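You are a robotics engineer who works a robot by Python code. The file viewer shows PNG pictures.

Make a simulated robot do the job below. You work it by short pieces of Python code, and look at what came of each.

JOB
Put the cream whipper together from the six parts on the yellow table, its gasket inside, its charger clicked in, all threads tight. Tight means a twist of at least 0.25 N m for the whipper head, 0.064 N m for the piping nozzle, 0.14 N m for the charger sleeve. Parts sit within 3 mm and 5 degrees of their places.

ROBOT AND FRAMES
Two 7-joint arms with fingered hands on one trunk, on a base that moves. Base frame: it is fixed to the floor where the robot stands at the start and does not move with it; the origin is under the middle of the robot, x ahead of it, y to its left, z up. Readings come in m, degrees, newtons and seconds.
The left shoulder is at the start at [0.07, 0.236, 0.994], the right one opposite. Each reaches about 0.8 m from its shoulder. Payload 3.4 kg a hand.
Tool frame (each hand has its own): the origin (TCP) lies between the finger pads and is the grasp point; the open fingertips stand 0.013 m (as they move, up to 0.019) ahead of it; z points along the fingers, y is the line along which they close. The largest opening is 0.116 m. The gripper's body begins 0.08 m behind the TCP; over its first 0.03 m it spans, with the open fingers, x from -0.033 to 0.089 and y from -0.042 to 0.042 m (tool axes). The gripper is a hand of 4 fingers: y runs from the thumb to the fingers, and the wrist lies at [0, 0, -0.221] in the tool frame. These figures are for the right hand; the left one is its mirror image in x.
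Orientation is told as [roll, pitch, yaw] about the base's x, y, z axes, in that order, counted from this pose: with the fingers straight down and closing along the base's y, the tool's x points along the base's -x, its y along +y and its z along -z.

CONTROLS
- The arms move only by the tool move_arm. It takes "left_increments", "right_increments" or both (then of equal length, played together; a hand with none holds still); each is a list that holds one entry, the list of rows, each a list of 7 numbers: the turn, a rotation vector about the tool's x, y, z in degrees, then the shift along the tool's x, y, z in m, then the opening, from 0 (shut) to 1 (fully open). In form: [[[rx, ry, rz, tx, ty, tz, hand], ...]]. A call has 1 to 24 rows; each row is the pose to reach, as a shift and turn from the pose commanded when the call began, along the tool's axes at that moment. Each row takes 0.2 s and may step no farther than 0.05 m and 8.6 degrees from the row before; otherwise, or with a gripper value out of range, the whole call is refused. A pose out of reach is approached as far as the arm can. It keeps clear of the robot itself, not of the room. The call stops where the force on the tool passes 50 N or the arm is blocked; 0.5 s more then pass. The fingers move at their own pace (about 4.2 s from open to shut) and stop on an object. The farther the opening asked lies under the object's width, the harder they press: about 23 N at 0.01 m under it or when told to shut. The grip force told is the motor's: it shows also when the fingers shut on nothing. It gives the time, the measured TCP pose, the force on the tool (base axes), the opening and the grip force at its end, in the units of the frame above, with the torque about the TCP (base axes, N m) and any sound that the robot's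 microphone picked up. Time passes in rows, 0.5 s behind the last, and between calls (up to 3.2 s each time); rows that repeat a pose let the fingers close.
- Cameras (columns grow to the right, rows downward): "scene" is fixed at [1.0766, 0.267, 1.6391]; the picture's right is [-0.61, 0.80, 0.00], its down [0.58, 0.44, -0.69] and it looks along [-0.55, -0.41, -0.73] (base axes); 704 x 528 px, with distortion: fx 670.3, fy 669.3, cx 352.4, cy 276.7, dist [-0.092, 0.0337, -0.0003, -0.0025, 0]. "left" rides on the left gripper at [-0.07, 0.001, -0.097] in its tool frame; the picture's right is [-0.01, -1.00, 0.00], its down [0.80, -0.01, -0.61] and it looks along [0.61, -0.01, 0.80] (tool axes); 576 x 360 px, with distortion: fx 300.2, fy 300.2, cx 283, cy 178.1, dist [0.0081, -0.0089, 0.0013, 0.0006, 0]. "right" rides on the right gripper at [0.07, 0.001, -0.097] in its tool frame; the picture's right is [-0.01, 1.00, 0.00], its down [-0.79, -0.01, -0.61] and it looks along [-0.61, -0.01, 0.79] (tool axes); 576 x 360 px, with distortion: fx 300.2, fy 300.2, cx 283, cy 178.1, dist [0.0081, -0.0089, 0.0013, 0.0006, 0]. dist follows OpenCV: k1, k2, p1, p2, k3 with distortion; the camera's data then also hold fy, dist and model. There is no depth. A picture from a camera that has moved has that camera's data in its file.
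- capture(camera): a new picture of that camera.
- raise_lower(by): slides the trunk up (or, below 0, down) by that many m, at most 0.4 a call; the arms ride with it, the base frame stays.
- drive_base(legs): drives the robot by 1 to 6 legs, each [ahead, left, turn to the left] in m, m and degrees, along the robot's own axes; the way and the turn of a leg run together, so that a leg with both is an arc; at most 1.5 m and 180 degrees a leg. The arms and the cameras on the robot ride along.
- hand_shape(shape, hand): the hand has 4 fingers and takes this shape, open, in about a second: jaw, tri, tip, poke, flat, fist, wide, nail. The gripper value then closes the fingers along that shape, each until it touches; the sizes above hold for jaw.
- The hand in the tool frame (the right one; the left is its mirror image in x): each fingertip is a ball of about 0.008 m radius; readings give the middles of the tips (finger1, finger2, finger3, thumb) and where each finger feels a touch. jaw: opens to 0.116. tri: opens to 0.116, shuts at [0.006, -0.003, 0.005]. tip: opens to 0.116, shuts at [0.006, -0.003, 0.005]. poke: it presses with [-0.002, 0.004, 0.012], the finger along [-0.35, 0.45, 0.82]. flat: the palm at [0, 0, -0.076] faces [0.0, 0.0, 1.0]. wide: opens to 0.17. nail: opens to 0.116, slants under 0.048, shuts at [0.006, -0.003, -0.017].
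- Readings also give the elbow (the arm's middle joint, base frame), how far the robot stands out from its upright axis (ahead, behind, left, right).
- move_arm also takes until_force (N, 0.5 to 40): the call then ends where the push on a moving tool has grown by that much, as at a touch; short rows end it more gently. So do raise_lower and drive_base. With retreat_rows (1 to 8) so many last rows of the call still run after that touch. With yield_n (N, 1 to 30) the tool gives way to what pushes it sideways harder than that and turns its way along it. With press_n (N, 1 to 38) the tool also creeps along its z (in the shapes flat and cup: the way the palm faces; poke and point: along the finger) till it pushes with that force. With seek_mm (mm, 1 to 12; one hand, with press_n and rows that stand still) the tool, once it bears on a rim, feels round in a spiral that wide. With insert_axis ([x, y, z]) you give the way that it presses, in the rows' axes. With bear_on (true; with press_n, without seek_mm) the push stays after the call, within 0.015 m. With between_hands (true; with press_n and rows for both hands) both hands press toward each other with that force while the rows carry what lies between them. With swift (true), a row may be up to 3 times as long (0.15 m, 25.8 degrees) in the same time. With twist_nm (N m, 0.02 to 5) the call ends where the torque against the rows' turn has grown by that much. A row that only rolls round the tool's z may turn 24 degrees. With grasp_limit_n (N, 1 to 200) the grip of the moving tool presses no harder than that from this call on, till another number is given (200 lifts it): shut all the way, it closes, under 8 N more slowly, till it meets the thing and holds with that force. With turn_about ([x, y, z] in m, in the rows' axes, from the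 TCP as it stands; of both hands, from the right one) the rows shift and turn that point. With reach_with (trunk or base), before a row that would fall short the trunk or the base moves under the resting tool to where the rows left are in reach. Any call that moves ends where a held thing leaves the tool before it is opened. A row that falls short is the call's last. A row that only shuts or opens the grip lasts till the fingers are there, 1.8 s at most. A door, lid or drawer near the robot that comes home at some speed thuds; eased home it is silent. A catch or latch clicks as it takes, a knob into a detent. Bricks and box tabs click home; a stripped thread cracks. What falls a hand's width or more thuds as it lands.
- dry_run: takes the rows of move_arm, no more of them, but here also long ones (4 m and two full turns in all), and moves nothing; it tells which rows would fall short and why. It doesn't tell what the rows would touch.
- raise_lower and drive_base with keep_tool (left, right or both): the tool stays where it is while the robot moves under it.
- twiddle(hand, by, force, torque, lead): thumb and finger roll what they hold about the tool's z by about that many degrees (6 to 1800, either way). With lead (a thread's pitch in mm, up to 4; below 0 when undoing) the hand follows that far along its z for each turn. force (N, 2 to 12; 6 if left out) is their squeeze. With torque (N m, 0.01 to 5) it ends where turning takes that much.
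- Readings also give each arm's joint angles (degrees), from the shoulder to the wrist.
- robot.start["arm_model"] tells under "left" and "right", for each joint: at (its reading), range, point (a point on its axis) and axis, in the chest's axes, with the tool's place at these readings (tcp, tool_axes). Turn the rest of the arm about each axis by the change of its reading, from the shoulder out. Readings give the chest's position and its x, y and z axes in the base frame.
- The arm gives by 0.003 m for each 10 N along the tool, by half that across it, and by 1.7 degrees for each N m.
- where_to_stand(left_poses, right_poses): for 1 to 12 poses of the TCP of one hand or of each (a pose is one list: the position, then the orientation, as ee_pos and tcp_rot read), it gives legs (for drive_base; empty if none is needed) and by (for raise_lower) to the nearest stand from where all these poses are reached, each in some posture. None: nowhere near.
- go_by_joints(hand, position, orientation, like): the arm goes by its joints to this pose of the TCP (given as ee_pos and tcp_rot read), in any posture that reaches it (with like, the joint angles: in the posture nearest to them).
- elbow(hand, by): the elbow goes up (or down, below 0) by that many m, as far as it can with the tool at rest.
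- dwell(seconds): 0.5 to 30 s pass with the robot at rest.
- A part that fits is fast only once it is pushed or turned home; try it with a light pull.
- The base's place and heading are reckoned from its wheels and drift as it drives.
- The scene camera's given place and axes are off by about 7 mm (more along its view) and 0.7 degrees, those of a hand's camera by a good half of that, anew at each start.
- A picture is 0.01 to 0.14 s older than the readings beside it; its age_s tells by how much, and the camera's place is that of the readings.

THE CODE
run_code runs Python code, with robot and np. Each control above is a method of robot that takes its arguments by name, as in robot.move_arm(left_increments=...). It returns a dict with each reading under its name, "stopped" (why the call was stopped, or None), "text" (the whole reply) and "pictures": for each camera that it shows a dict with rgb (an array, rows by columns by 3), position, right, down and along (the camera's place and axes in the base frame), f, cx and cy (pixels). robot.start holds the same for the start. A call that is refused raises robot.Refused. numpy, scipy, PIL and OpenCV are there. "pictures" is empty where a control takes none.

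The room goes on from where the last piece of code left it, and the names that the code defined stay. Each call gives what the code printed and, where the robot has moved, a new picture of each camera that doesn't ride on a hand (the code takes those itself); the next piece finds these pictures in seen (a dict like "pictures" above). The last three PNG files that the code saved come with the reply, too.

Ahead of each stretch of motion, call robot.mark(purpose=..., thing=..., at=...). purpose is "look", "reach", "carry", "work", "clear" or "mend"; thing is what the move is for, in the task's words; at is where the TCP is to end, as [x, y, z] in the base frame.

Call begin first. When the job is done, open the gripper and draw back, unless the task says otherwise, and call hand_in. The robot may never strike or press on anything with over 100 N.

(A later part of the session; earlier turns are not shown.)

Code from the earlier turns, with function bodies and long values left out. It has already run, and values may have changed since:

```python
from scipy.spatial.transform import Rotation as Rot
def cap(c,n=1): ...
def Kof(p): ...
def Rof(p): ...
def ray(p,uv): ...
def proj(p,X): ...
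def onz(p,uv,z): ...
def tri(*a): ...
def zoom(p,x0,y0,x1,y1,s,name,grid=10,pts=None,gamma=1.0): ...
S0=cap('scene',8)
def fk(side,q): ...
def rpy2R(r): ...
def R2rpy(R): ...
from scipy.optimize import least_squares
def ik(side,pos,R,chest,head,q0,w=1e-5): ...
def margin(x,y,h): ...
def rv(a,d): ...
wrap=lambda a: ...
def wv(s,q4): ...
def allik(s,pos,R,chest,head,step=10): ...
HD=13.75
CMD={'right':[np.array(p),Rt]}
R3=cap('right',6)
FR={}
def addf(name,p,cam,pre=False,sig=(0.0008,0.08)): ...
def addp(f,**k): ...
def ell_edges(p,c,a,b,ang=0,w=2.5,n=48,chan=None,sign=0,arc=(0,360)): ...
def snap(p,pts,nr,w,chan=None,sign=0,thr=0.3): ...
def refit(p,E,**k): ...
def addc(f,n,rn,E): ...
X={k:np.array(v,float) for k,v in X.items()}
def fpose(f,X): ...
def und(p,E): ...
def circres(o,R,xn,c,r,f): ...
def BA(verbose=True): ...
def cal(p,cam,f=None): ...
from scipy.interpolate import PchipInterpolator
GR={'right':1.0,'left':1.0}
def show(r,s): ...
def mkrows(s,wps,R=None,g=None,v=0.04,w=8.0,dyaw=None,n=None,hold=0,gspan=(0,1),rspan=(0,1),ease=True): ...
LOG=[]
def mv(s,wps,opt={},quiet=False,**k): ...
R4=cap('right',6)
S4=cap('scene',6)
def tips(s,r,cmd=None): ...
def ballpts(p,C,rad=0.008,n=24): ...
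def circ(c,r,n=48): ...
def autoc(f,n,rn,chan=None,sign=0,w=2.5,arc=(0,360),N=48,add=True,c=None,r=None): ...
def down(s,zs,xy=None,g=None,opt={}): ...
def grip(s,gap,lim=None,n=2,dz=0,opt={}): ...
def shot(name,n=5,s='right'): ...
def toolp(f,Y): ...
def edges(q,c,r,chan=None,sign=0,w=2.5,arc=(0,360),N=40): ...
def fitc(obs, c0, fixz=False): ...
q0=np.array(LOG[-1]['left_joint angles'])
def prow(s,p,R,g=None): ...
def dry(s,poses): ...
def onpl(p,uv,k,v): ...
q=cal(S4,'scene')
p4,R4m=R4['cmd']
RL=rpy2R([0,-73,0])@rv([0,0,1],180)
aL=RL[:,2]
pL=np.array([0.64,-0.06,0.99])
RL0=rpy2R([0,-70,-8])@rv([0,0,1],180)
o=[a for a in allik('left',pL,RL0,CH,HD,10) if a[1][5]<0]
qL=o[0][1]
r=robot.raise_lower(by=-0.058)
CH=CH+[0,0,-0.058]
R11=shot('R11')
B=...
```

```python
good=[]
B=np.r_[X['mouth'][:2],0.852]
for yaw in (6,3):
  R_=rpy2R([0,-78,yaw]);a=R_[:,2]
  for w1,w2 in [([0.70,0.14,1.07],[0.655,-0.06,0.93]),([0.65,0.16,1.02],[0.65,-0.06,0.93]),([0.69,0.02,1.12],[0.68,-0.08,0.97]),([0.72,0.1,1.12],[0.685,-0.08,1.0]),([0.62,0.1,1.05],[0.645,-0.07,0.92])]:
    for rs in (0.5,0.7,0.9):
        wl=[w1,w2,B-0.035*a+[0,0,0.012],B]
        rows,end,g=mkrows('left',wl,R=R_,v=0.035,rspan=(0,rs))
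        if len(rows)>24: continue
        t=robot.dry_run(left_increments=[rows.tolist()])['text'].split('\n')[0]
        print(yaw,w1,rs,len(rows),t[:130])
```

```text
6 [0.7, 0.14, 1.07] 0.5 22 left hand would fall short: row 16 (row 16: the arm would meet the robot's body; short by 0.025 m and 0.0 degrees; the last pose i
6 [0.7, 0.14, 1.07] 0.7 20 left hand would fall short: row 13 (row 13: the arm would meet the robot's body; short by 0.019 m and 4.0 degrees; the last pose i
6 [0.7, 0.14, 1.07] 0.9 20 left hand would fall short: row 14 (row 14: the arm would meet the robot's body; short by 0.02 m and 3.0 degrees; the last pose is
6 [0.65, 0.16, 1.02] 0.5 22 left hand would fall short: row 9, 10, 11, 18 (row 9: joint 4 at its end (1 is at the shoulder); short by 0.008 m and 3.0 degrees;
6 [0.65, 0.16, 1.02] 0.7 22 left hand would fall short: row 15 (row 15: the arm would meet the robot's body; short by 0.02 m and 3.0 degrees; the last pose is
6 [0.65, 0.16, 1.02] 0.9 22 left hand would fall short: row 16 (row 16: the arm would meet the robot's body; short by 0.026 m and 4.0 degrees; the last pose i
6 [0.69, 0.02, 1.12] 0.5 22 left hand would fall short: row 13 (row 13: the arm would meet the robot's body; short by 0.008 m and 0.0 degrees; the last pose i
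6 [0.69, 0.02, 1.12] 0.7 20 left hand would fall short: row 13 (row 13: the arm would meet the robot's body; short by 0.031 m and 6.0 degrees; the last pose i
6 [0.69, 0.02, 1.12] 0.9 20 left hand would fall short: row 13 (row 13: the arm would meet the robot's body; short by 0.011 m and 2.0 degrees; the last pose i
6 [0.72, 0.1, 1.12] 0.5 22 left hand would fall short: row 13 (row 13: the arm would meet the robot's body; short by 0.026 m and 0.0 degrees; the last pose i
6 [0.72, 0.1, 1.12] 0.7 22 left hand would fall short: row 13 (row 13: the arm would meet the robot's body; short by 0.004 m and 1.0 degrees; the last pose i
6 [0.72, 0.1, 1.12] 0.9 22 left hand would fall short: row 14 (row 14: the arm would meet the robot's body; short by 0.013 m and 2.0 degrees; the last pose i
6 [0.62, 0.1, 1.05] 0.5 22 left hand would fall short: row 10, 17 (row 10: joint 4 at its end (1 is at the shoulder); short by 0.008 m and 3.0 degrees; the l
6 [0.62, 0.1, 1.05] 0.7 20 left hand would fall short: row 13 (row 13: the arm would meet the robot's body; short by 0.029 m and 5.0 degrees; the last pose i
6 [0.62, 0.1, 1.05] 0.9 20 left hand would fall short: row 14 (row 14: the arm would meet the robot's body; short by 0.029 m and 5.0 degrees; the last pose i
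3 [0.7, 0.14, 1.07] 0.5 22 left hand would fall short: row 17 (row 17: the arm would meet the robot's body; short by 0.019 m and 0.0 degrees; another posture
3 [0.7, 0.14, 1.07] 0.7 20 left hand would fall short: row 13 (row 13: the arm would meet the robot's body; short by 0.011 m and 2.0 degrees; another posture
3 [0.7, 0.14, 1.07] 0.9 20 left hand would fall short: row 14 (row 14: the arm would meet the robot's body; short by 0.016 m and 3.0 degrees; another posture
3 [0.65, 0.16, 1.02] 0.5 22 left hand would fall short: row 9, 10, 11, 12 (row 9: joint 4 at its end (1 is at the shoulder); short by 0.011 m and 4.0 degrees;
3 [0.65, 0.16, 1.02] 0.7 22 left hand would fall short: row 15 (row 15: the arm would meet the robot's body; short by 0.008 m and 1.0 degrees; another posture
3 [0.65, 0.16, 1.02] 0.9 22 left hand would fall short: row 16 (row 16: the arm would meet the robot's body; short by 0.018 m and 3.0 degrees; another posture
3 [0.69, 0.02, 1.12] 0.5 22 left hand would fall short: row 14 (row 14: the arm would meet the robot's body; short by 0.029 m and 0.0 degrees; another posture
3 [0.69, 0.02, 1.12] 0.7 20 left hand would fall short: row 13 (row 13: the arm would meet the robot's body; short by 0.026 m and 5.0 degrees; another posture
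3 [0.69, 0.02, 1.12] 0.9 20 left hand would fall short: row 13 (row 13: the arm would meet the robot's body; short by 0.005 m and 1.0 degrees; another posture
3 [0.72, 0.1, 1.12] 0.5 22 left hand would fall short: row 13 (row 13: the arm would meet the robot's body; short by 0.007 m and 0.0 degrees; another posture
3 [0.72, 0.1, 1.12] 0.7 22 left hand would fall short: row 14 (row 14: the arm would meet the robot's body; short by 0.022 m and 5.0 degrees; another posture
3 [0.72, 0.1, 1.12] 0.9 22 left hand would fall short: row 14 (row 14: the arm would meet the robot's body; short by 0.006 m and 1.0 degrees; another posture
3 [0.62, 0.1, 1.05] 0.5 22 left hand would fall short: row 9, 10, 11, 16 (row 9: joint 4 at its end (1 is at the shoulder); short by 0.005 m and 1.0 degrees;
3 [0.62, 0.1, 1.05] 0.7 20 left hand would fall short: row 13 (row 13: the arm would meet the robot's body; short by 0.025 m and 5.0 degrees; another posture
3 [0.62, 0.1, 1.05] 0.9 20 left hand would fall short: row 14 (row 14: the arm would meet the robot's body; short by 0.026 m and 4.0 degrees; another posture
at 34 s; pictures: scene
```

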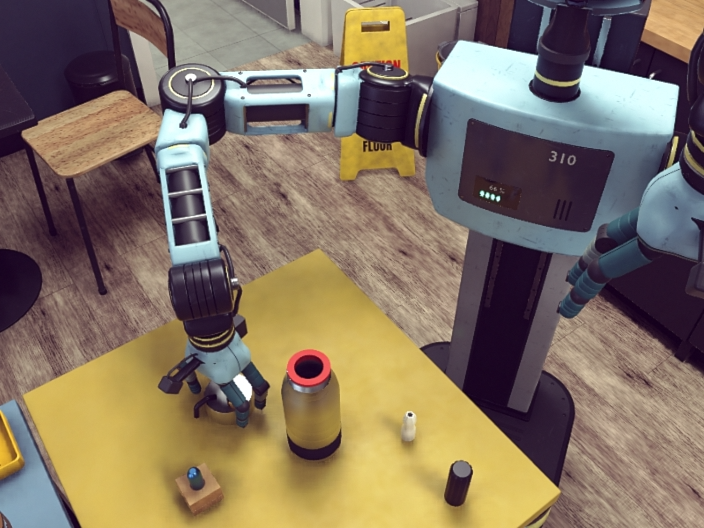

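```python
RL=rpy2R([0,-78,3]);aL=RL[:,2]
for pp,RR in ((B,RL),(np.array([0.665,-0.07,0.95]),RL),(np.array([0.68,0.05,1.08]),rpy2R([0,-50,5]))):
    print(pp)
    for a in sorted(allik('left',pp,RR,CH,HD,15),key=lambda a:(a[1][5]>0,a[2][2])): print('   ',round(a[0]),a[1].round(),a[2].round(2))
```

```text
[ 0.7304 -0.0812  0.852 ]
    8 [ 13. -15. -65.  86. -62. -62. 156.] [0.33 0.15 0.85]
    2 [  3. -21. -57.  86. -71. -53. 151.] [0.3  0.12 0.85]
    11 [ 23. -12. -73.  86. -53. -70. 162.] [0.37 0.17 0.86]
    14 [ 33.  -9. -82.  86. -44. -77. 168.] [0.41 0.19 0.88]
    14 [ 44.  -9. -91.  86. -33. -83. 176.] [0.44 0.2  0.9 ]
    14 [  55.   -9.  -99.   86.  -23.  -88. -175.] [0.47 0.21 0.94]
    11 [  65.  -12. -108.   86.  -11.  -91. -166.] [0.49 0.2  0.98]
    7 [  76.  -16. -116.   86.    1.  -92. -157.] [0.51 0.19 1.02]
    2 [  85.  -21. -124.   86.   12.  -90. -147.] [0.51 0.17 1.06]
    8 [ 13. -15. -65.  86. 118.  62. -24.] [0.33 0.15 0.85]
    2 [  3. -21. -57.  86. 109.  53. -29.] [0.3  0.12 0.85]
    11 [ 23. -12. -73.  86. 127.  70. -18.] [0.37 0.17 0.86]
    14 [ 33.  -9. -82.  86. 136.  77. -12.] [0.41 0.19 0.88]
    14 [ 44.  -9. -91.  86. 147.  83.  -4.] [0.44 0.2  0.9 ]
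    7 [ 55.  -9. -99.  86. 157.  88.   5.] [0.47 0.21 0.94]
[ 0.665 -0.07   0.95 ]
    7 [  5. -16. -69. 109. -62. -72. 136.] [0.3  0.13 0.84]
    11 [ 17. -12. -74. 109. -54. -82. 143.] [0.35 0.16 0.85]
    2 [ -8. -21. -65. 109. -70. -62. 131.] [0.25 0.1  0.85]
    14 [ 30.  -9. -79. 109. -45. -91. 150.] [0.39 0.19 0.87]
    16 [ 42.  -7. -85. 109. -35. -98. 159.] [0.44 0.21 0.9 ]
    11 [  55.   -7.  -92.  109.  -23. -104.  169.] [0.47 0.22 0.94]
    8 [  68.   -8.  -98.  109.  -10. -107. -179.] [0.5  0.22 0.99]
    7 [  81.  -11. -104.  109.    3. -108. -167.] [0.51 0.21 1.05]
    9 [  93.  -14. -109.  109.   16. -106. -155.] [0.52 0.2  1.1 ]
    4 [ 106.  -19. -114.  109.   28. -102. -144.] [0.51 0.17 1.15]
    7 [  5. -16. -69. 109. 118.  72. -44.] [0.3  0.13 0.84]
    11 [ 17. -12. -74. 109. 126.  82. -37.] [0.35 0.16 0.85]
    2 [ -8. -21. -65. 109. 110.  62. -49.] [0.25 0.1  0.85]
    14 [ 30.  -9. -79. 109. 135.  91. -30.] [0.39 0.19 0.87]
    16 [ 42.  -7. -85. 109. 145.  98. -21.] [0.44 0.21 0.9 ]
    7 [ 55.  -7. -92. 109. 157. 104. -11.] [0.47 0.22 0.94]
    4 [ 106.  -19. -114.  109. -152.  102.   36.] [0.51 0.17 1.15]
[0.68 0.05 1.08]
    1 [  85.    9.  -62.  117.   42. -114.  165.] [0.51 0.31 1.08]
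    10 [  97.   14.  -72.  117.   54. -105.  173.] [0.5  0.33 1.14]
    21 [110.  17. -82. 117.  64. -94. 180.] [0.48 0.34 1.19]
    27 [ 124.   17.  -93.  117.   72.  -83. -176.] [0.45 0.33 1.25]
    27 [ 138.   15. -104.  117.   81.  -71. -173.] [0.41 0.32 1.29]
    19 [ 151.   11. -114.  117.   89.  -59. -172.] [0.38 0.29 1.33]
    7 [ 163.    5. -122.  117.   98.  -47. -173.] [0.34 0.25 1.35]
    1 [  85.    9.  -62.  117. -138.  114.  -15.] [0.51 0.31 1.08]
    10 [  97.   14.  -72.  117. -126.  105.   -7.] [0.5  0.33 1.14]
    21 [ 110.   17.  -82.  117. -116.   94.   -0.] [0.48 0.34 1.19]
    27 [ 124.   17.  -93.  117. -108.   83.    4.] [0.45 0.33 1.25]
    27 [ 138.   15. -104.  117.  -99.   71.    7.] [0.41 0.32 1.29]
    19 [ 151.   11. -114.  117.  -91.   59.    8.] [0.38 0.29 1.33]
    7 [ 163.    5. -122.  117.  -82.   47.    7.] [0.34 0.25 1.35]
at 34 s; pictures: none, as the robot has not moved
```

```python
q0=np.array(LOG[-1]['left_joint angles']);Rh=rv([0,0,1],HD)
def jpath(side,qa,qb,n=13):
    T=[];W=[];E=[]
    for s in np.linspace(0,1,n):
        a,b,c=fk(side,qa+s*(qb-qa));T.append(Rh@a+CH);W.append(Rh@c[5]+CH);E.append(Rh@c[3]+CH)
    return np.array(T),np.array(W),np.array(E)
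res=[]
for pp in ([0.66,0.0,1.02],[0.66,0.05,1.05],[0.70,0.08,1.05],[0.66,0.12,1.05],[0.70,0.15,1.1],[0.64,0.05,0.98],[0.70,0.03,1.1]):
  for yaw in (-40,-25,-10):
    for pit in (-80,-90,-100):
      for a in allik('left',pp,rpy2R([0,pit,yaw]),CH,HD,15):
        if a[1][5]>12 and 20<a[1][4]<150 and a[1][1]>-6 and a[0]>10:
            T,W,E=jpath('left',q0,a[1]);M=(T+W)/2
            cl=min(np.hypot(np.linalg.norm(A[:,:2]-B[:2],axis=1),np.maximum(0,A[:,2]-0.975)).min() for A in (T,W,M))
            cs=min(np.linalg.norm(A-X['slv'],axis=1).min() for A in (T,W,M,(W+E)/2))
            L=np.linalg.norm(np.diff(T,axis=0),axis=1).sum()+np.linalg.norm(T[-1]-[0.665,-0.07,0.95])
            res.append((round(L,3),round(cl,3),round(cs,3),round(W[:,2].min(),3),pp,yaw,pit,a[1].round()))
res=[r for r in res if r[1]>0.15 and r[2]>0.15]
for r_ in sorted(res,key=lambda r:r[0])[:15]: print(r_)
```

```text
(np.float64(0.64), np.float64(0.182), np.float64(0.172), np.float64(1.012), [0.7, 0.08, 1.05], -40, -100, array([ 114.,   45., -132.,  129.,  123.,   46.,   60.]))
(np.float64(0.654), np.float64(0.266), np.float64(0.227), np.float64(1.062), [0.7, 0.15, 1.1], -40, -100, array([ 117.,   64., -126.,  130.,  109.,   27.,   74.]))
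(np.float64(0.662), np.float64(0.182), np.float64(0.172), np.float64(1.012), [0.7, 0.08, 1.05], -40, -100, array([  96.,   52., -114.,  129.,  123.,   35.,   49.]))
(np.float64(0.699), np.float64(0.182), np.float64(0.179), np.float64(1.051), [0.7, 0.08, 1.05], -40, -90, array([ 122.,   46., -133.,  131.,  136.,   35.,   54.]))
(np.float64(0.718), np.float64(0.171), np.float64(0.217), np.float64(1.063), [0.7, 0.03, 1.1], -40, -100, array([ 129.,   30., -135.,  130.,  140.,   54.,   63.]))
(np.float64(0.722), np.float64(0.181), np.float64(0.172), np.float64(1.012), [0.7, 0.08, 1.05], -40, -100, array([ 72.,  55., -89., 129., 128.,  25.,  34.]))
(np.float64(0.725), np.float64(0.171), np.float64(0.217), np.float64(1.062), [0.7, 0.03, 1.1], -40, -100, array([ 116.,   38., -122.,  130.,  141.,   45.,   49.]))
(np.float64(0.735), np.float64(0.266), np.float64(0.227), np.float64(1.101), [0.7, 0.15, 1.1], -40, -90, array([ 126.,   65., -128.,  131.,  124.,   14.,   65.]))
(np.float64(0.743), np.float64(0.266), np.float64(0.227), np.float64(1.062), [0.7, 0.15, 1.1], -40, -100, array([ 83.,  69., -90., 130., 113.,  15.,  61.]))
(np.float64(0.756), np.float64(0.171), np.float64(0.217), np.float64(1.062), [0.7, 0.03, 1.1], -40, -100, array([  99.,   44., -106.,  130.,  146.,   38.,   34.]))
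(np.float64(0.762), np.float64(0.182), np.float64(0.179), np.float64(1.051), [0.7, 0.08, 1.05], -40, -90, array([ 103.,   54., -113.,  131.,  146.,   26.,   34.]))
(np.float64(0.834), np.float64(0.181), np.float64(0.172), np.float64(1.012), [0.7, 0.08, 1.05], -40, -100, array([ 49.,  52., -65., 129., 147.,  16.,   7.]))
(np.float64(0.903), np.float64(0.171), np.float64(0.204), np.float64(1.045), [0.7, 0.03, 1.1], -10, -100, array([ 34.,  11., -58., 131., 148.,  63., -41.]))
(np.float64(0.922), np.float64(0.153), np.float64(0.202), np.float64(1.04), [0.7, 0.03, 1.1], -10, -100, array([ 22.,   3., -52., 131., 147.,  56., -54.]))
(np.float64(1.096), np.float64(0.266), np.float64(0.227), np.float64(1.045), [0.7, 0.15, 1.1], -40, -100, array([-44., 126.,  32., 130., 110.,  39.,  81.]))
at 34 s; pictures: none, as the robot has not moved
```

```python
from scipy.spatial.transform import RotationSpline
def spline(s,poses,v=0.04,w=8.2):
    Ps=np.array([CMD[s][0]]+[np.array(p,float) for p,R in poses]);Rs=Rot.from_matrix([CMD[s][1]]+[R for p,R in poses])
    seg=np.maximum(np.linalg.norm(np.diff(Ps,axis=0),axis=1)/v,np.degrees((Rs[:-1].inv()*Rs[1:]).magnitude())/w);T=np.r_[0,np.cumsum(seg)]
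    fp=PchipInterpolator(T,Ps);fr=PchipInterpolator(T,(Rs[0].inv()*Rs).as_rotvec());t=np.linspace(0,T[-1],600);Rr=Rot.from_rotvec(fr(t))
    c=np.r_[0,np.cumsum(np.maximum(np.linalg.norm(np.diff(fp(t),axis=0),axis=1)/v,np.degrees((Rr[:-1].inv()*Rr[1:]).magnitude())/w))]
    N=int(np.ceil(c[-1]+1.6));wt=np.minimum(1,np.minimum(np.arange(1,N+1),np.arange(N,0,-1))/2.5);ts=np.interp(np.cumsum(wt)/wt.sum()*c[-1],c,t)
    return [(fp(u),(Rs[0]*Rot.from_rotvec(fr(u))).as_matrix()) for u in ts]
for v1,y1,p1 in [([0.72,0.08,1.05],-45,-95),([0.72,0.08,1.05],-30,-85),([0.74,0.10,1.02],-20,-85),([0.74,0.10,1.02],0,-85),([0.72,0.05,1.05],-55,-75),([0.74,0.05,1.05],-40,-70),([0.75,0.10,1.0],-40,-90)]:
    ps=spline('left',[(v1,rpy2R([0,p1,y1])),([0.655,-0.07,0.945],rpy2R([0,-82,-6])),(B-0.035*aL+[0,0,0.012],rpy2R([0,-78,2])),(B,RL)],v=0.045)
    if len(ps)>24: ps=ps[::-2][::-1]
    print(v1,y1,p1,len(ps),dry('left',ps)[:150])
```

```text
[0.72, 0.08, 1.05] -45 -95 13 every row is in reach
[0.72, 0.08, 1.05] -30 -85 22 left hand would fall short: row 15, 16, 17, 18, 19, 20, 21, 22 (row 15: joint 5 at its end (1 is at the shoulder); short by 0.026 m and 2.0 degrees; a
[0.74, 0.1, 1.02] -20 -85 21 left hand would fall short: row 13, 14, 15, 16, 17, 18, 19, 20, 21 (row 13: joint 5 at its end (1 is at the shoulder); short by 0.04 m and 1.0 degrees
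[0.74, 0.1, 1.02] 0 -85 21 every row is in reach
[0.72, 0.05, 1.05] -55 -75 24 every row is in reach
[0.74, 0.05, 1.05] -40 -70 21 left hand would fall short: row 17 (row 17: the arm would meet the robot's body; short by 0.02 m and 5.0 degrees; another posture of the arm reaches t
[0.75, 0.1, 1.0] -40 -90 23 every row is in reach
at 34 s; pictures: scene
```

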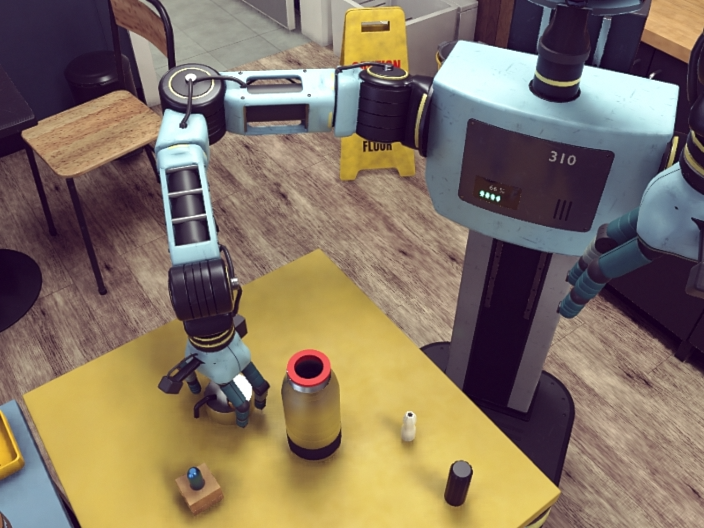

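```python
HP=np.array([[x,y,z] for x in(-.019,.019) for y in(-.066,.066) for z in (0.005,-0.035)]+[[0.04,0,-0.09],[0.04,0,-0.12]]+[[0.025,y,-0.09] for y in(-.034,.034)]+[[0.035,y,-0.22] for y in(-.035,.035)])
def clr(ps):
    out=[]
    for c,rad,top in ((X['mouth'],0.037,0.975),(X['noz'],0.01,0.857),(X['slv'],0.015,0.878)):
        m=9
        for p,R in ps:
            A=HP@R.T+p;m=min(m,np.hypot(np.maximum(0,np.linalg.norm(A[:,:2]-c[:2],axis=1)-rad),np.maximum(0,A[:,2]-top)).min()-0.01)
        out.append(round(m,3))
    return out
for v1,y1,p1 in [([0.74,0.10,1.02],0,-85),([0.71,0.10,1.03],0,-85),([0.72,0.08,1.06],0,-85),([0.72,0.05,1.05],-55,-75),([0.72,0.10,1.03],-42,-90),([0.71,0.08,1.06],-50,-80)]:
    ps=spline('left',[(v1,rpy2R([0,p1,y1])),([0.655,-0.07,0.945],rpy2R([0,-82,-6])),(B-0.035*aL+[0,0,0.012],rpy2R([0,-78,2])),(B,RL)],v=0.045)
    print(v1,y1,p1,len(ps),clr(ps),dry('left',ps[:24])[:100])
```

```text
[0.74, 0.1, 1.02] 0 -85 21 [np.float64(-0.005), np.float64(0.019), np.float64(0.085)] every row is in reach
[0.71, 0.1, 1.03] 0 -85 21 [np.float64(0.008), np.float64(0.019), np.float64(0.089)] every row is in reach
[0.72, 0.08, 1.06] 0 -85 21 [np.float64(0.006), np.float64(0.019), np.float64(0.106)] every row is in reach
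[0.72, 0.05, 1.05] -55 -75 24 [np.float64(0.019), np.float64(0.019), np.float64(0.109)] every row is in reach
[0.72, 0.1, 1.03] -42 -90 24 [np.float64(0.019), np.float64(0.019), np.float64(0.089)] every row is in reach
[0.71, 0.08, 1.06] -50 -80 23 [np.float64(0.019), np.float64(0.019), np.float64(0.108)] every row is in reach
at 34 s; pictures: scene
```

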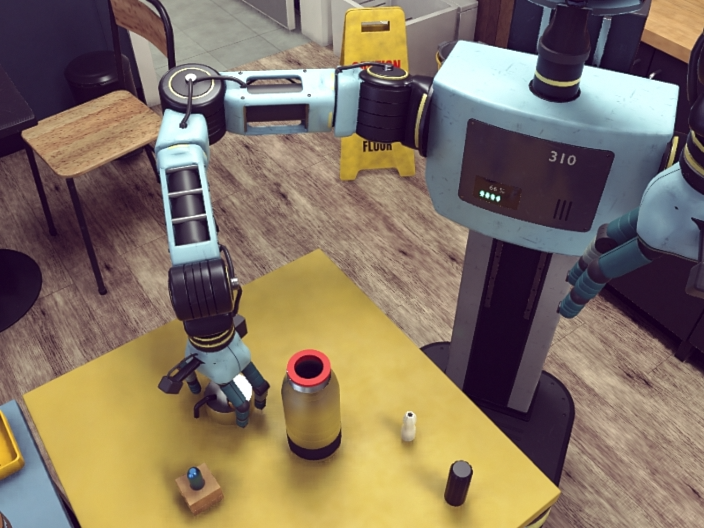

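```python
pre=B-0.055*aL+[0,0,0.01];pick=None
for v1,y1,p1 in [([0.69,0.10,1.04],0,-85),([0.695,0.08,1.06],0,-85),([0.71,0.08,1.06],-50,-80),([0.72,0.05,1.05],-55,-75)]:
    ps=spline('left',[(v1,rpy2R([0,p1,y1])),([0.65,-0.07,0.945],rpy2R([0,-82,-4])),(pre,RL)],v=0.04)
    t=dry('left',ps[:24]);c=clr(ps);print(v1,len(ps),c,t[:100])
    if len(ps)<=24 and t.startswith('every') and min(c)>0.015: pick=ps;break
def play(s,ps,g=None,opt={}):
    r=robot.move_arm(**{s+'_increments':[[prow(s,p,R,g) for p,R in ps]]},**opt);CMD[s]=[np.array(ps[-1][0]),ps[-1][1]];LOG.append(r)
    if g is not None: GR[s]=g
    show(r,s);print('   meas-cmd mm',((np.array(r[s+'_ee_pos'])-CMD[s][0])*1000).round(1));return r
if pick:
    robot.mark(purpose="reach",thing="whipper bottle",at=B.tolist())
    r=play('left',pick);print(r['left_elbow'],r['right_ee_pos'])
    L12=shot('L12',s='left');zoom(L12,0,0,576,360,2,'a.png',50)
    robot.mark(purpose="reach",thing="whipper head",at=CMD['right'][0].tolist())
    r=grip('right',0.042,lim=20,n=3)
    R12=shot('R12');zoom(R12,100,0,470,280,3,'b.png',20,gamma=0.7)
```

```text
[0.69, 0.1, 1.04] 21 [np.float64(0.019), np.float64(0.021), np.float64(0.095)] every row is in reach
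t 39.4 stopped: None
   left_ee_pos: [0.6729, -0.0839, 0.8746]
   left_tcp_rot: [0.9, -77.9, 2.2]
   left_contact_force: [-0.6, 0.0, 0.2]
   left_ft_torque: [-0.01, -0.01, -0.02]
   left_finger_gap: 0.116
   left_grip_force: 0.1
   left_shape: jaw
   left_fingertips: [[-0.0192, 0.0667, 0.0051], [0.0187, 0.0658, 0.0045], [0.019, -0.0654, 0.0049], [-0.0189, -0.0662, 0.005]]
   left_joint angles: [91.5, -23.2, -121.8, 98.7, -161.8, 101.3, 36.6]
   left joints allow a turn about the tool's z of: [210.0, -130.0]
   chest position: [0.2349, -0.0204, 1.0938]
   meas-cmd mm [-3.8  0.1  1.2]
[0.5117, 0.1605, 1.087] [0.7593, -0.2165, 0.8257]
t 40.7 stopped: None
   right_ee_pos: [0.7587, -0.2165, 0.8265]
   right_tcp_rot: [0.1, 0.2, -179.9]
   right_contact_force: [0.0, -0.6, 0.1]
   right_mean force: [0.44, 0.09, 0.08]
   right_ft_torque: [-0.05, 0.03, 0.0]
   right_finger_gap: 0.0543
   right_grip_force: 19.7
   right_shape: jaw
   right_fingertips: [[0.0188, 0.035, 0.0051], [-0.019, 0.0365, 0.0056], [-0.0189, -0.0368, 0.0044], [0.0191, -0.0336, 0.0039]]
   right_touch: [[0.0143, 0.0325, 0.0045], [-0.0155, 0.0328, 0.0051], [-0.0167, -0.0318, 0.0053], [0.0175, -0.0301, 0.0037]]
   right_joint angles: [102.6, 64.8, -113.0, 103.6, -87.8, 77.5, -38.8]
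   right joints allow a turn about the tool's z of: [210.0, -130.0]
   chest position: [0.2351, -0.0204, 1.0937]
at 41 s; pictures: scene, a.png, b.png
```

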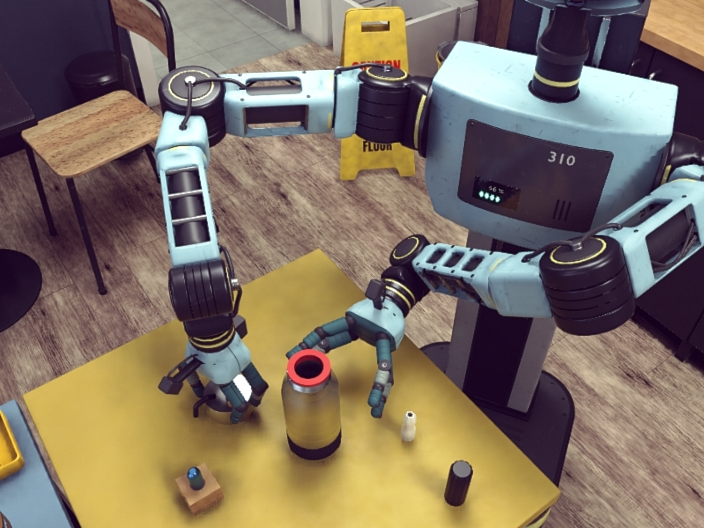

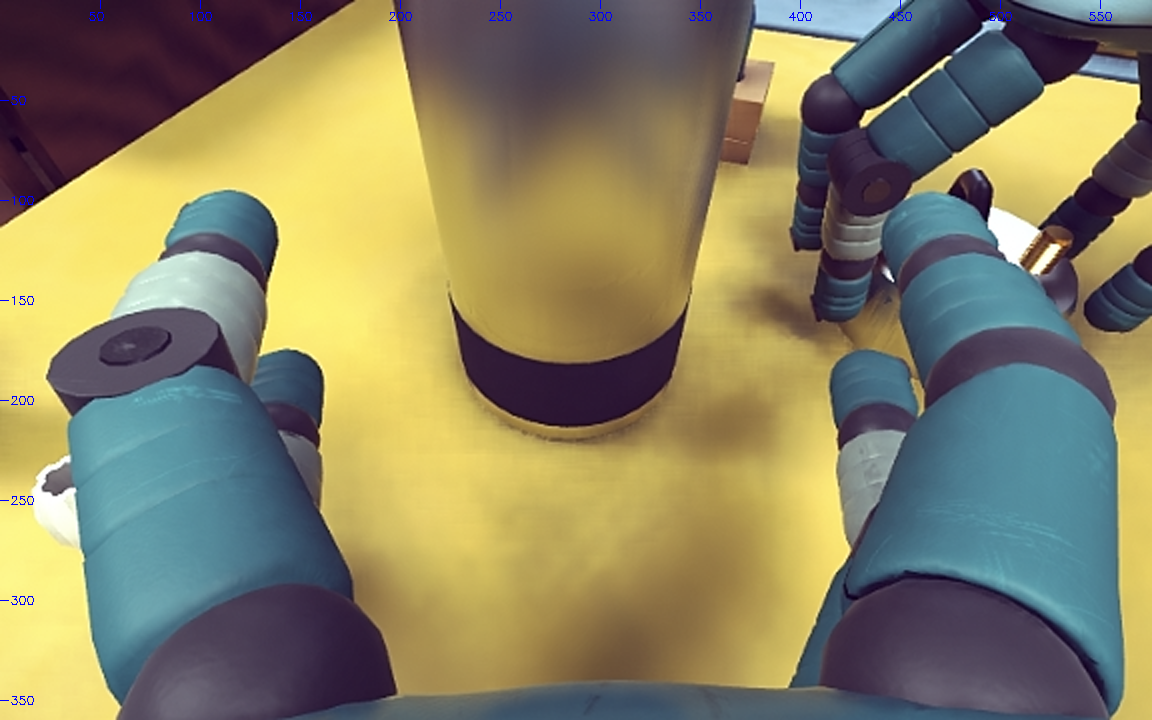

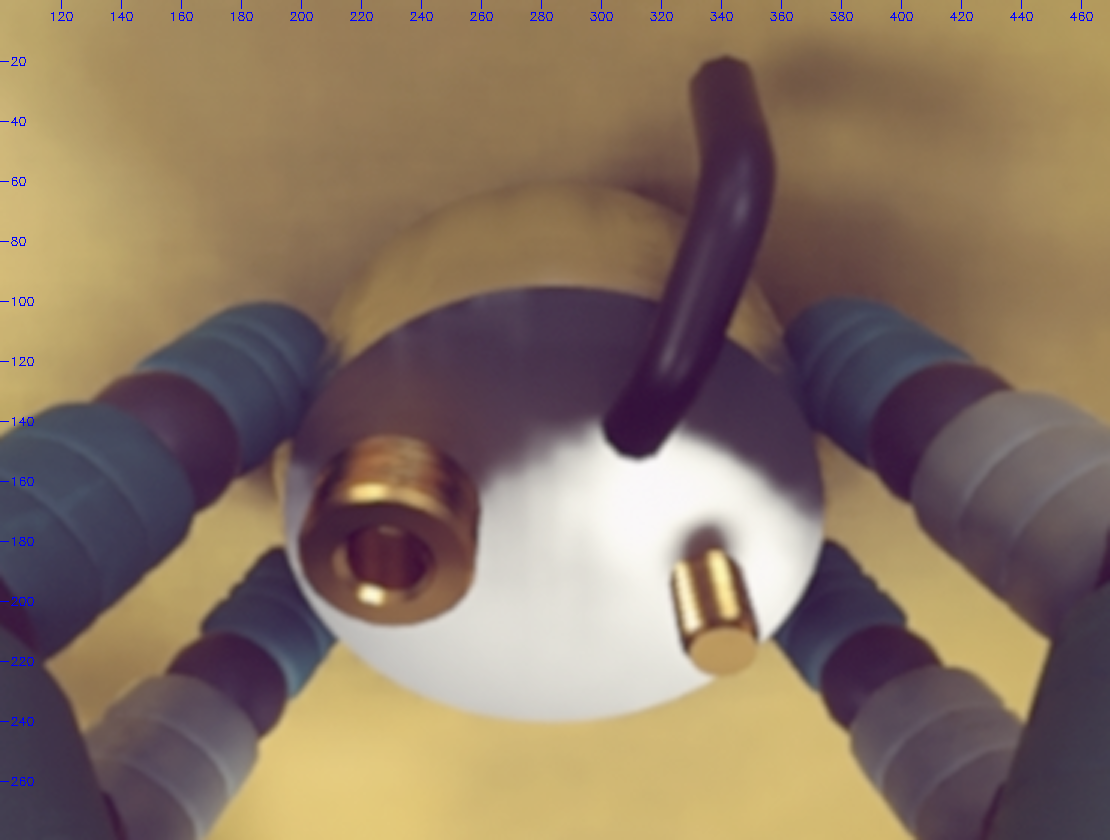

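```python
CMD['left'][0]=np.mean([l['left_ee_pos'] for l in LOG[-2:]],0);print(CMD['left'][0],Rot.from_matrix(CMD['left'][1].T@rpy2R(LOG[-1]['left_tcp_rot'])).as_rotvec(degrees=True))
q=cal(L12,'left');m=X['mouth']
for z in (0.803,0.807,0.823):print(z,proj(q,[[m[0]-0.0365,m[1]-0.0015,z]]))
# bottle axis as the left camera sees it
for v in (30,100):
    E=snap(q,np.array([[206+(v-30)*0.175,v],[371-(v-30)*0.215,v]]),np.array([[-1.,0],[1,0]]),5);print(E)
    ds=[ray(q,e)[1][:2] for e in E];ds=[d/np.linalg.norm(d) for d in ds]
    if len(ds)==2:
        mid=ds[0]+ds[1];mid/=np.linalg.norm(mid);h=np.arccos(ds[0]@ds[1])/2;print(q['position'][:2]+mid*0.0365/np.sin(h))
x,y,z=CMD['right'][0]
rr,endR,gR=mkrows('right',[[x,y,z+0.06],[x-0.002,y+0.008,0.99],[0.742,-0.135,1.042],[0.7303,-0.0808,1.035]],dyaw=135,v=0.03,rspan=(0.05,1))
for yaw in (3,0,-2):
    R_=rpy2R([0,-78,yaw]);rl,endL,gL=mkrows('left',[B-0.003*aL],R=R_,n=8,g=0.09/0.116,gspan=(0,0.7))
    rl=np.vstack([np.tile([0,0,0,0,0,0,1.],(len(rr)-len(rl),1)),rl])
    print(yaw,len(rr),robot.dry_run(left_increments=[rl.tolist()],right_increments=[rr.tolist()])['text'])
```

```text
[ 0.673  -0.0839  0.8746] [-0.1176  0.0987  0.1678]
0.803 [[280.7183 218.602 ]]
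0.807 [[280.7236 215.1184]]
0.823 [[280.7475 199.9811]]
[[201.8  30. ]
 [372.4  30. ]]
[ 0.7265 -0.0835]
[[215.65 100.  ]
 [354.55 100.  ]]
[ 0.7284 -0.083 ]
3 20 every row is in reach
left fingertips at the last pose, as now bent (base frame): [[0.734, -0.014, 0.87], [0.727, -0.015, 0.832], [0.733, -0.147, 0.832], [0.741, -0.146, 0.87]]
right fingertips at the last pose, as now bent (base frame): [[0.742, -0.042, 1.03], [0.77, -0.068, 1.03], [0.718, -0.121, 1.03], [0.693, -0.092, 1.031]]
0 20 every row is in reach
left fingertips at the last pose, as now bent (base frame): [[0.738, -0.015, 0.87], [0.73, -0.015, 0.832], [0.73, -0.147, 0.832], [0.738, -0.147, 0.87]]
right fingertips at the last pose, as now bent (base frame): [[0.742, -0.042, 1.03], [0.77, -0.068, 1.03], [0.718, -0.121, 1.03], [0.693, -0.092, 1.031]]
-2 20 every row is in reach
left fingertips at the last pose, as now bent (base frame): [[0.74, -0.015, 0.87], [0.732, -0.015, 0.832], [0.728, -0.147, 0.832], [0.736, -0.147, 0.87]]
right fingertips at the last pose, as now bent (base frame): [[0.742, -0.042, 1.03], [0.77, -0.068, 1.03], [0.718, -0.121, 1.03], [0.693, -0.092, 1.031]]
at 41 s; pictures: scene
```

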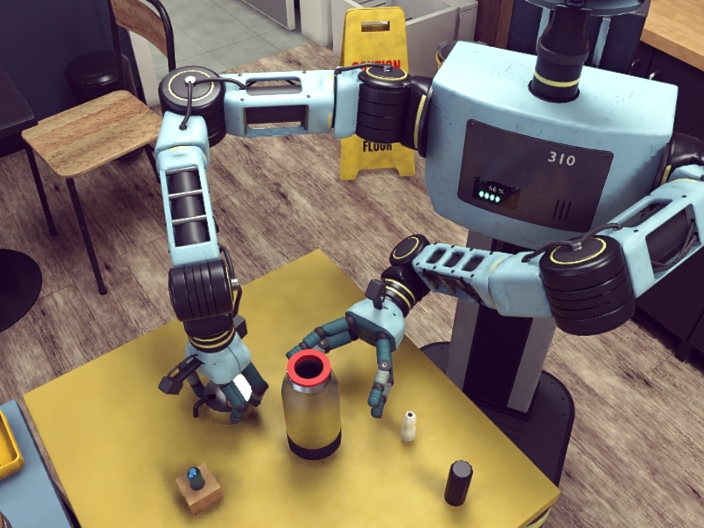

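```python
Bl=np.array([0.7300,-0.0803,0.852])-0.003*aL
rl,endL,gL=mkrows('left',[Bl],R=rpy2R([0,-78,2]),n=8,g=0.09/0.116,gspan=(0,0.7))
rl=np.vstack([np.tile([0,0,0,0,0,0,1.],(len(rr)-len(rl),1)),rl])
robot.mark(purpose="carry",thing="whipper head",at=[0.7303,-0.0808,0.99])
r=robot.move_arm(left_increments=[rl.tolist()],right_increments=[rr.tolist()]);LOG.append(r)
CMD['left']=endL;GR['left']=gL;CMD['right']=endR
show(r,'left');show(r,'right');print(Bl)
L13=shot('L13',s='left');zoom(L13,0,0,576,360,2,'a.png',50);R13=shot('R13');zoom(R13,100,0,470,280,3,'b.png',20,gamma=0.7);S13=cap('scene',5)
```

```text
t 45.3 stopped: None
   left_ee_pos: [0.729, -0.08, 0.8522]
   left_tcp_rot: [1.4, -77.8, 0.7]
   left_contact_force: [0.3, -0.7, 0.0]
   left_ft_torque: [0.01, 0.01, -0.01]
   left_finger_gap: 0.0894
   left_grip_force: 0.1
   left_shape: jaw
   left_fingertips: [[-0.0191, 0.0527, 0.0045], [0.0194, 0.0529, 0.0053], [0.0193, -0.0534, 0.0045], [-0.0194, -0.0535, 0.0051]]
   left_joint angles: [89.6, -22.8, -125.8, 88.0, -164.2, 90.2, 36.4]
   left joints allow a turn about the tool's z of: [210.0, -130.0]
   right joints allow a turn about the tool's z of: [350.0, -10.0]
   chest position: [0.2354, -0.0204, 1.095]
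t 45.3 stopped: None
   right_ee_pos: [0.7303, -0.0821, 1.0338]
   right_tcp_rot: [-0.2, 0.0, -45.0]
   right_contact_force: [0.3, -0.7, -2.9]
   right_ft_torque: [0.04, 0.02, -0.01]
   right_finger_gap: 0.0512
   right_grip_force: 20.0
   right_shape: jaw
   right_fingertips: [[0.0194, 0.0297, 0.0041], [-0.0186, 0.0383, 0.0053], [-0.0185, -0.0393, 0.0051], [0.0195, -0.0297, 0.0041]]
   right_touch: [[0.0153, 0.0268, 0.0036], [-0.0179, 0.0347, 0.0053], [-0.0174, -0.0342, 0.0052], [0.0166, -0.0265, 0.0035]]
   right_joint angles: [115.9, 42.4, -94.7, 95.1, -69.8, 101.1, -157.4]
   left joints allow a turn about the tool's z of: [210.0, -130.0]
   right joints allow a turn about the tool's z of: [350.0, -10.0]
   chest position: [0.2354, -0.0204, 1.095]
[ 0.7271 -0.0805  0.8526]
at 45 s; pictures: scene, a.png, b.png
```

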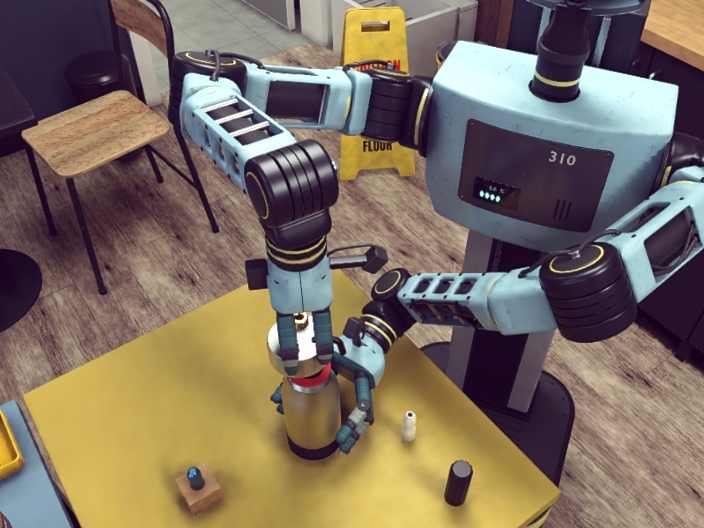

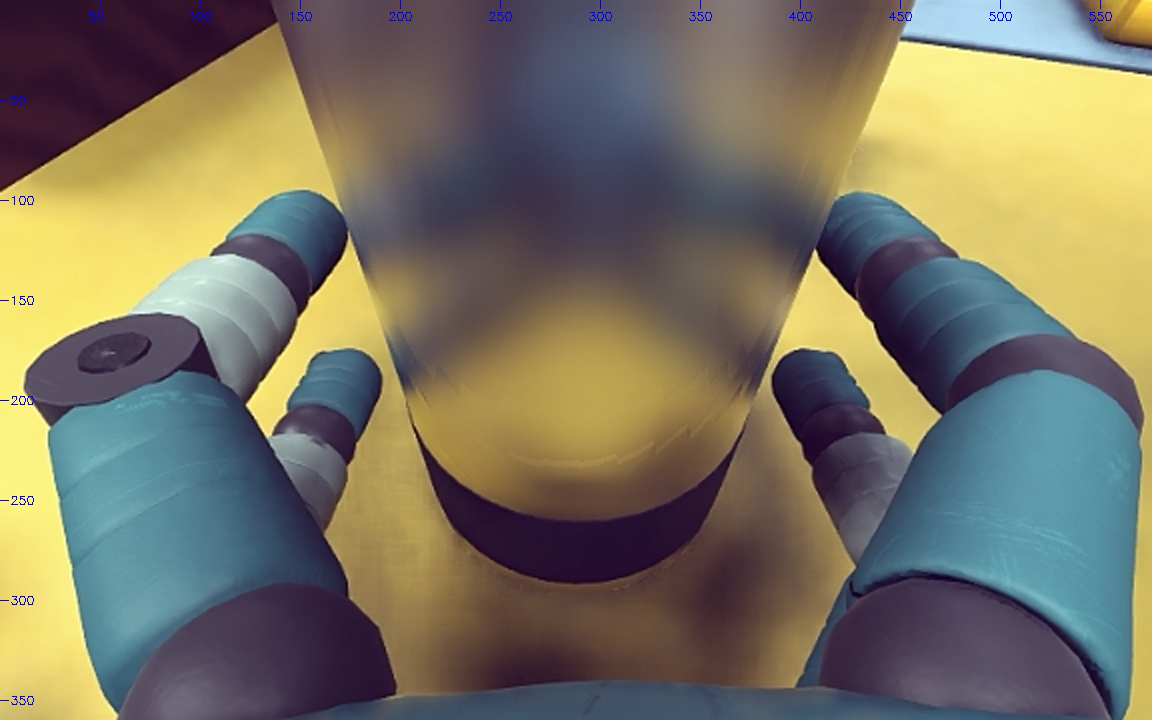

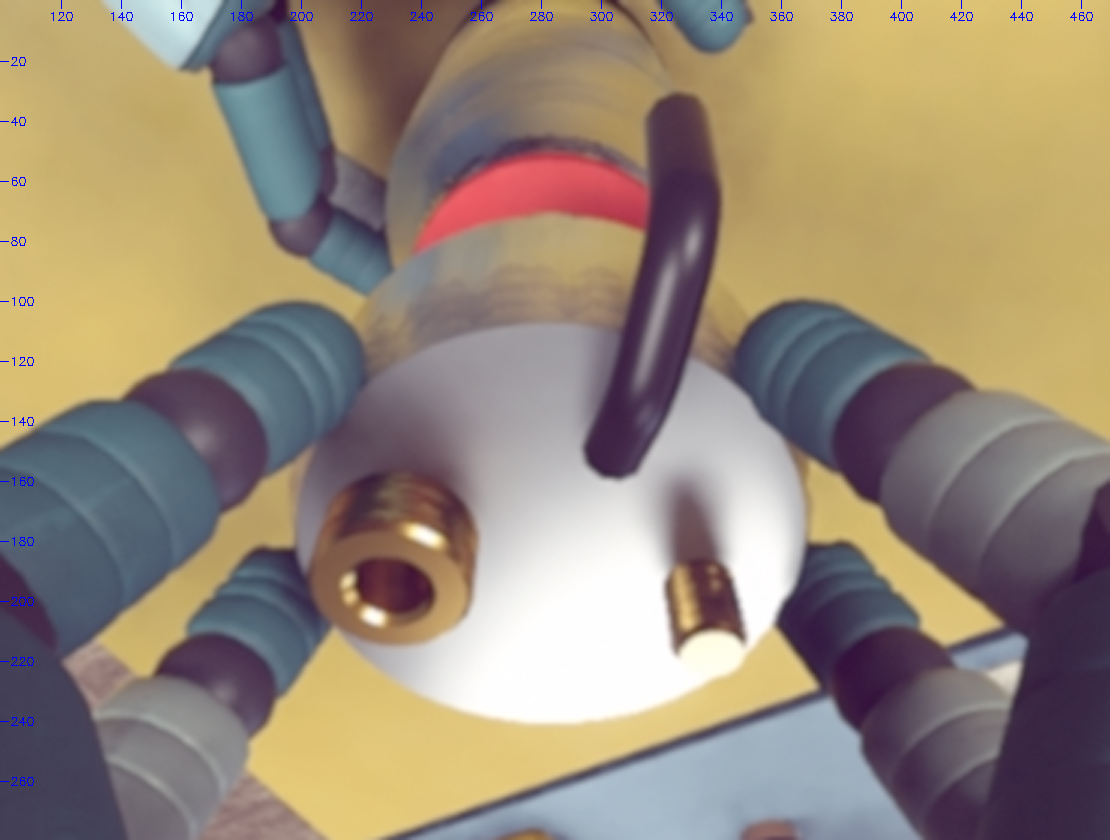

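```python
def toolcam(p,s='right'):
    # calibrated camera in the tool frame
    q=cal(p,s);r=p['r'];Rt=rpy2R(r[s+'_tcp_rot']);o=Rt.T@(q['position']-r[s+'_ee_pos']);R=Rt.T@Rof(q)
    q.update(position=o,right=R[:,0],down=R[:,1],along=R[:,2]);return q
autoc('R11','head','rh',[0,-1,1.],-1,w=5,arc=(5,325));addp('R11',spig=(337,215.2),inlet=(223,186.2));BA(False)
print({k:X[k] for k in('head','rh','spig','inlet','mouth','m_right')})
def ring3(c,r,rvec,t): return c+Rot.from_rotvec(rvec).apply(r*np.c_[np.cos(t),np.sin(t),0*t])
def fit_head(p,c0,a,b,sp,inl,s='right'):
    q=toolcam(p);E=ell_edges(p,np.array(c0),a,b,0,w=6,n=90,chan=[0,-1,1.],sign=-1);u=und(q,E);o=q['position'];Rc=Rof(q)
    ds=X['spig']-X['head'];di=X['inlet']-X['head'];ds=ds*[1,-1,-1];di=di*[1,-1,-1]
    def f(v):
        Rr=Rot.from_rotvec(v[3:]).as_matrix()
        e=circres(Rr.T@(o-v[:3]),Rr.T@Rc,u,np.zeros(3),X['rh'][0],300)
        return np.r_[e,2*(proj(q,[v[:3]+Rr@ds,v[:3]+Rr@di])-[sp,inl]).ravel()]
    s_=least_squares(f,[0,0,-0.006,0,0,0],x_scale=[1e-3]*3+[1e-2]*3,loss='soft_l1',f_scale=0.3)
    s_=least_squares(f,s_.x,x_scale=[1e-3]*3+[1e-2]*3,loss='cauchy',f_scale=0.5)
    print('centre mm',(s_.x[:3]*1000).round(1),'rot deg',np.degrees(s_.x[3:]).round(1),'res',np.median(abs(s_.fun)).round(2),s_.fun[-4:].round(1));return s_.x
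h11=fit_head(R11,(281,166),89.5,72.5,(337,215.2),(223,186.2))
h12=fit_head(R12,(284,167),89.5,72.5,(340.5,216.7),(226.5,187.5))
h13=fit_head(R13,(283,174),85,67,(336.7,217.2),(228.5,196.7))
```

```text
{'head': array([ 0.759 , -0.2163,  0.8329]), 'rh': array([0.0337]), 'spig': array([ 0.7524, -0.2363,  0.8455]), 'inlet': array([ 0.7648, -0.197 ,  0.8443]), 'mouth': array([ 0.7307, -0.0811,  0.9725]), 'm_right': array([-0.0005,  0.0015,  0.0014,  0.0025,  0.0051, -0.0008])}
centre mm [ 0.4 -0.3 -6.9] rot deg [-0.2 -0.1  0.4] res 0.14 [-1.2 -0.3  1.  -0.1]
centre mm [ 0.9  2.1 -5.8] rot deg [-0.  -0.3  0.5] res 0.13 [-0.6 -0.3  1.3 -0. ]
centre mm [-8.1  1.6 -3.3] rot deg [-0.7  0.9 -4.1] res 0.16 [ 1.3 -0.1  0.1 -1.3]
at 45 s; pictures: none, as the robot has not moved
```

```python
MT={}
for s in ('right','left'):
    os_=[];Rs=[]
    fr=[F['p'] for F in FR.values() if F['cam']==s and 'r' in F['p']]
    for p in fr:
        Rt=rpy2R(p['r'][s+'_tcp_rot']);os_.append(Rt.T@(p['position']-p['r'][s+'_ee_pos']));Rs.append(Rt.T@Rof(p))
    print(s,(np.array(os_)*1000).round(1).tolist())
    MT[s]=(np.array([0.07 if s=='right' else -0.07,0.001,-0.097]),Rot.from_matrix(Rs).mean().as_matrix())
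def toolpose(p,s='right'):
    Rt=Rof(p)@MT[s][1].T;return p['position']-Rt@MT[s][0],Rt
def toolp(f,Y):
    p=FR[f]['p'];t,Rt=toolpose(p,FR[f]['cam']);d=Y['f_'+f];return t+d[:3]+np.cross(d[3:],t-p['position'])
def toolcam(p,s='right'):
    q=cal(p,s);t,Rt=toolpose(p,s);o=Rt.T@(q['position']-t);R=Rt.T@Rof(q)
    q.update(position=o,right=R[:,0],down=R[:,1],along=R[:,2]);return q
BA(False);print({k:X[k] for k in('head','rh','spig','inlet','mouth','m_right')})
h11=fit_head(R11,(281,166),89.5,72.5,(337,215.2),(223,186.2))
h12=fit_head(R12,(284,167),89.5,72.5,(340.5,216.7),(226.5,187.5))
h13=fit_head(R13,(283,174),85,67,(336.7,217.2),(228.5,196.7))
for f in FR:
    if 'cmd' in FR[f]['p'] and 'f_'+f in X: print(f,((toolp(f,X)-FR[f]['p']['cmd'][0])*1000).round(1))
zoom(S13,250,300,370,410,9,'a.png')
```

```text
right [[69.9, -1.1, -96.7], [70.3, -0.8, -98.1], [70.8, 0.1, -95.6], [69.5, -0.0, -97.5], [69.4, -0.3, -96.3], [70.3, 0.3, -97.8], [70.4, 1.4, -95.9], [71.9, 1.0, -97.6], [72.6, 2.2, -95.8], [68.8, 2.1, -97.5]]
left [[-71.6, 1.1, -97.3], [-71.2, 0.7, -97.9]]
{'head': array([ 0.7594, -0.2162,  0.8328]), 'rh': array([0.0337]), 'spig': array([ 0.7528, -0.2362,  0.8454]), 'inlet': array([ 0.7652, -0.1969,  0.8443]), 'mouth': array([ 0.7311, -0.0811,  0.9724]), 'm_right': array([-0.0011,  0.0012,  0.0014,  0.0018,  0.0054, -0.    ])}
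centre mm [-1.2 -1.  -6.1] rot deg [-0.2 -0.1  0.4] res 0.14 [-1.2 -0.4  0.9 -0.1]
centre mm [-1.3  0.3 -6.7] rot deg [-0.1 -0.2  0.5] res 0.13 [-0.6 -0.3  1.2 -0. ]
centre mm [-6.8 -0.1 -2.8] rot deg [-0.7  0.8 -4. ] res 0.15 [ 1.3 -0.1  0.1 -1.5]
R3 [ 1.2  0.1 -0.4]
R4 [ 1.4  1.1 -0.2]
R7 [ 0.8  0.2 -0.9]
R5 [1.5 1.2 0.2]
R8 [ 0.5 -0.3  0.2]
R9 [ 0.3 -0.2  0.6]
R10 [ 1.1 -1.6 -1.7]
R11 [ 1.4 -1.4 -0.6]
L12 [-3.8 -0.1  2.8]
R12 [ 2.1 -2.  -1.5]
L13 [1.3 0.4 1. ]
R13 [ 1.6 -1.2 -0.8]
at 45 s; pictures: a.png
```

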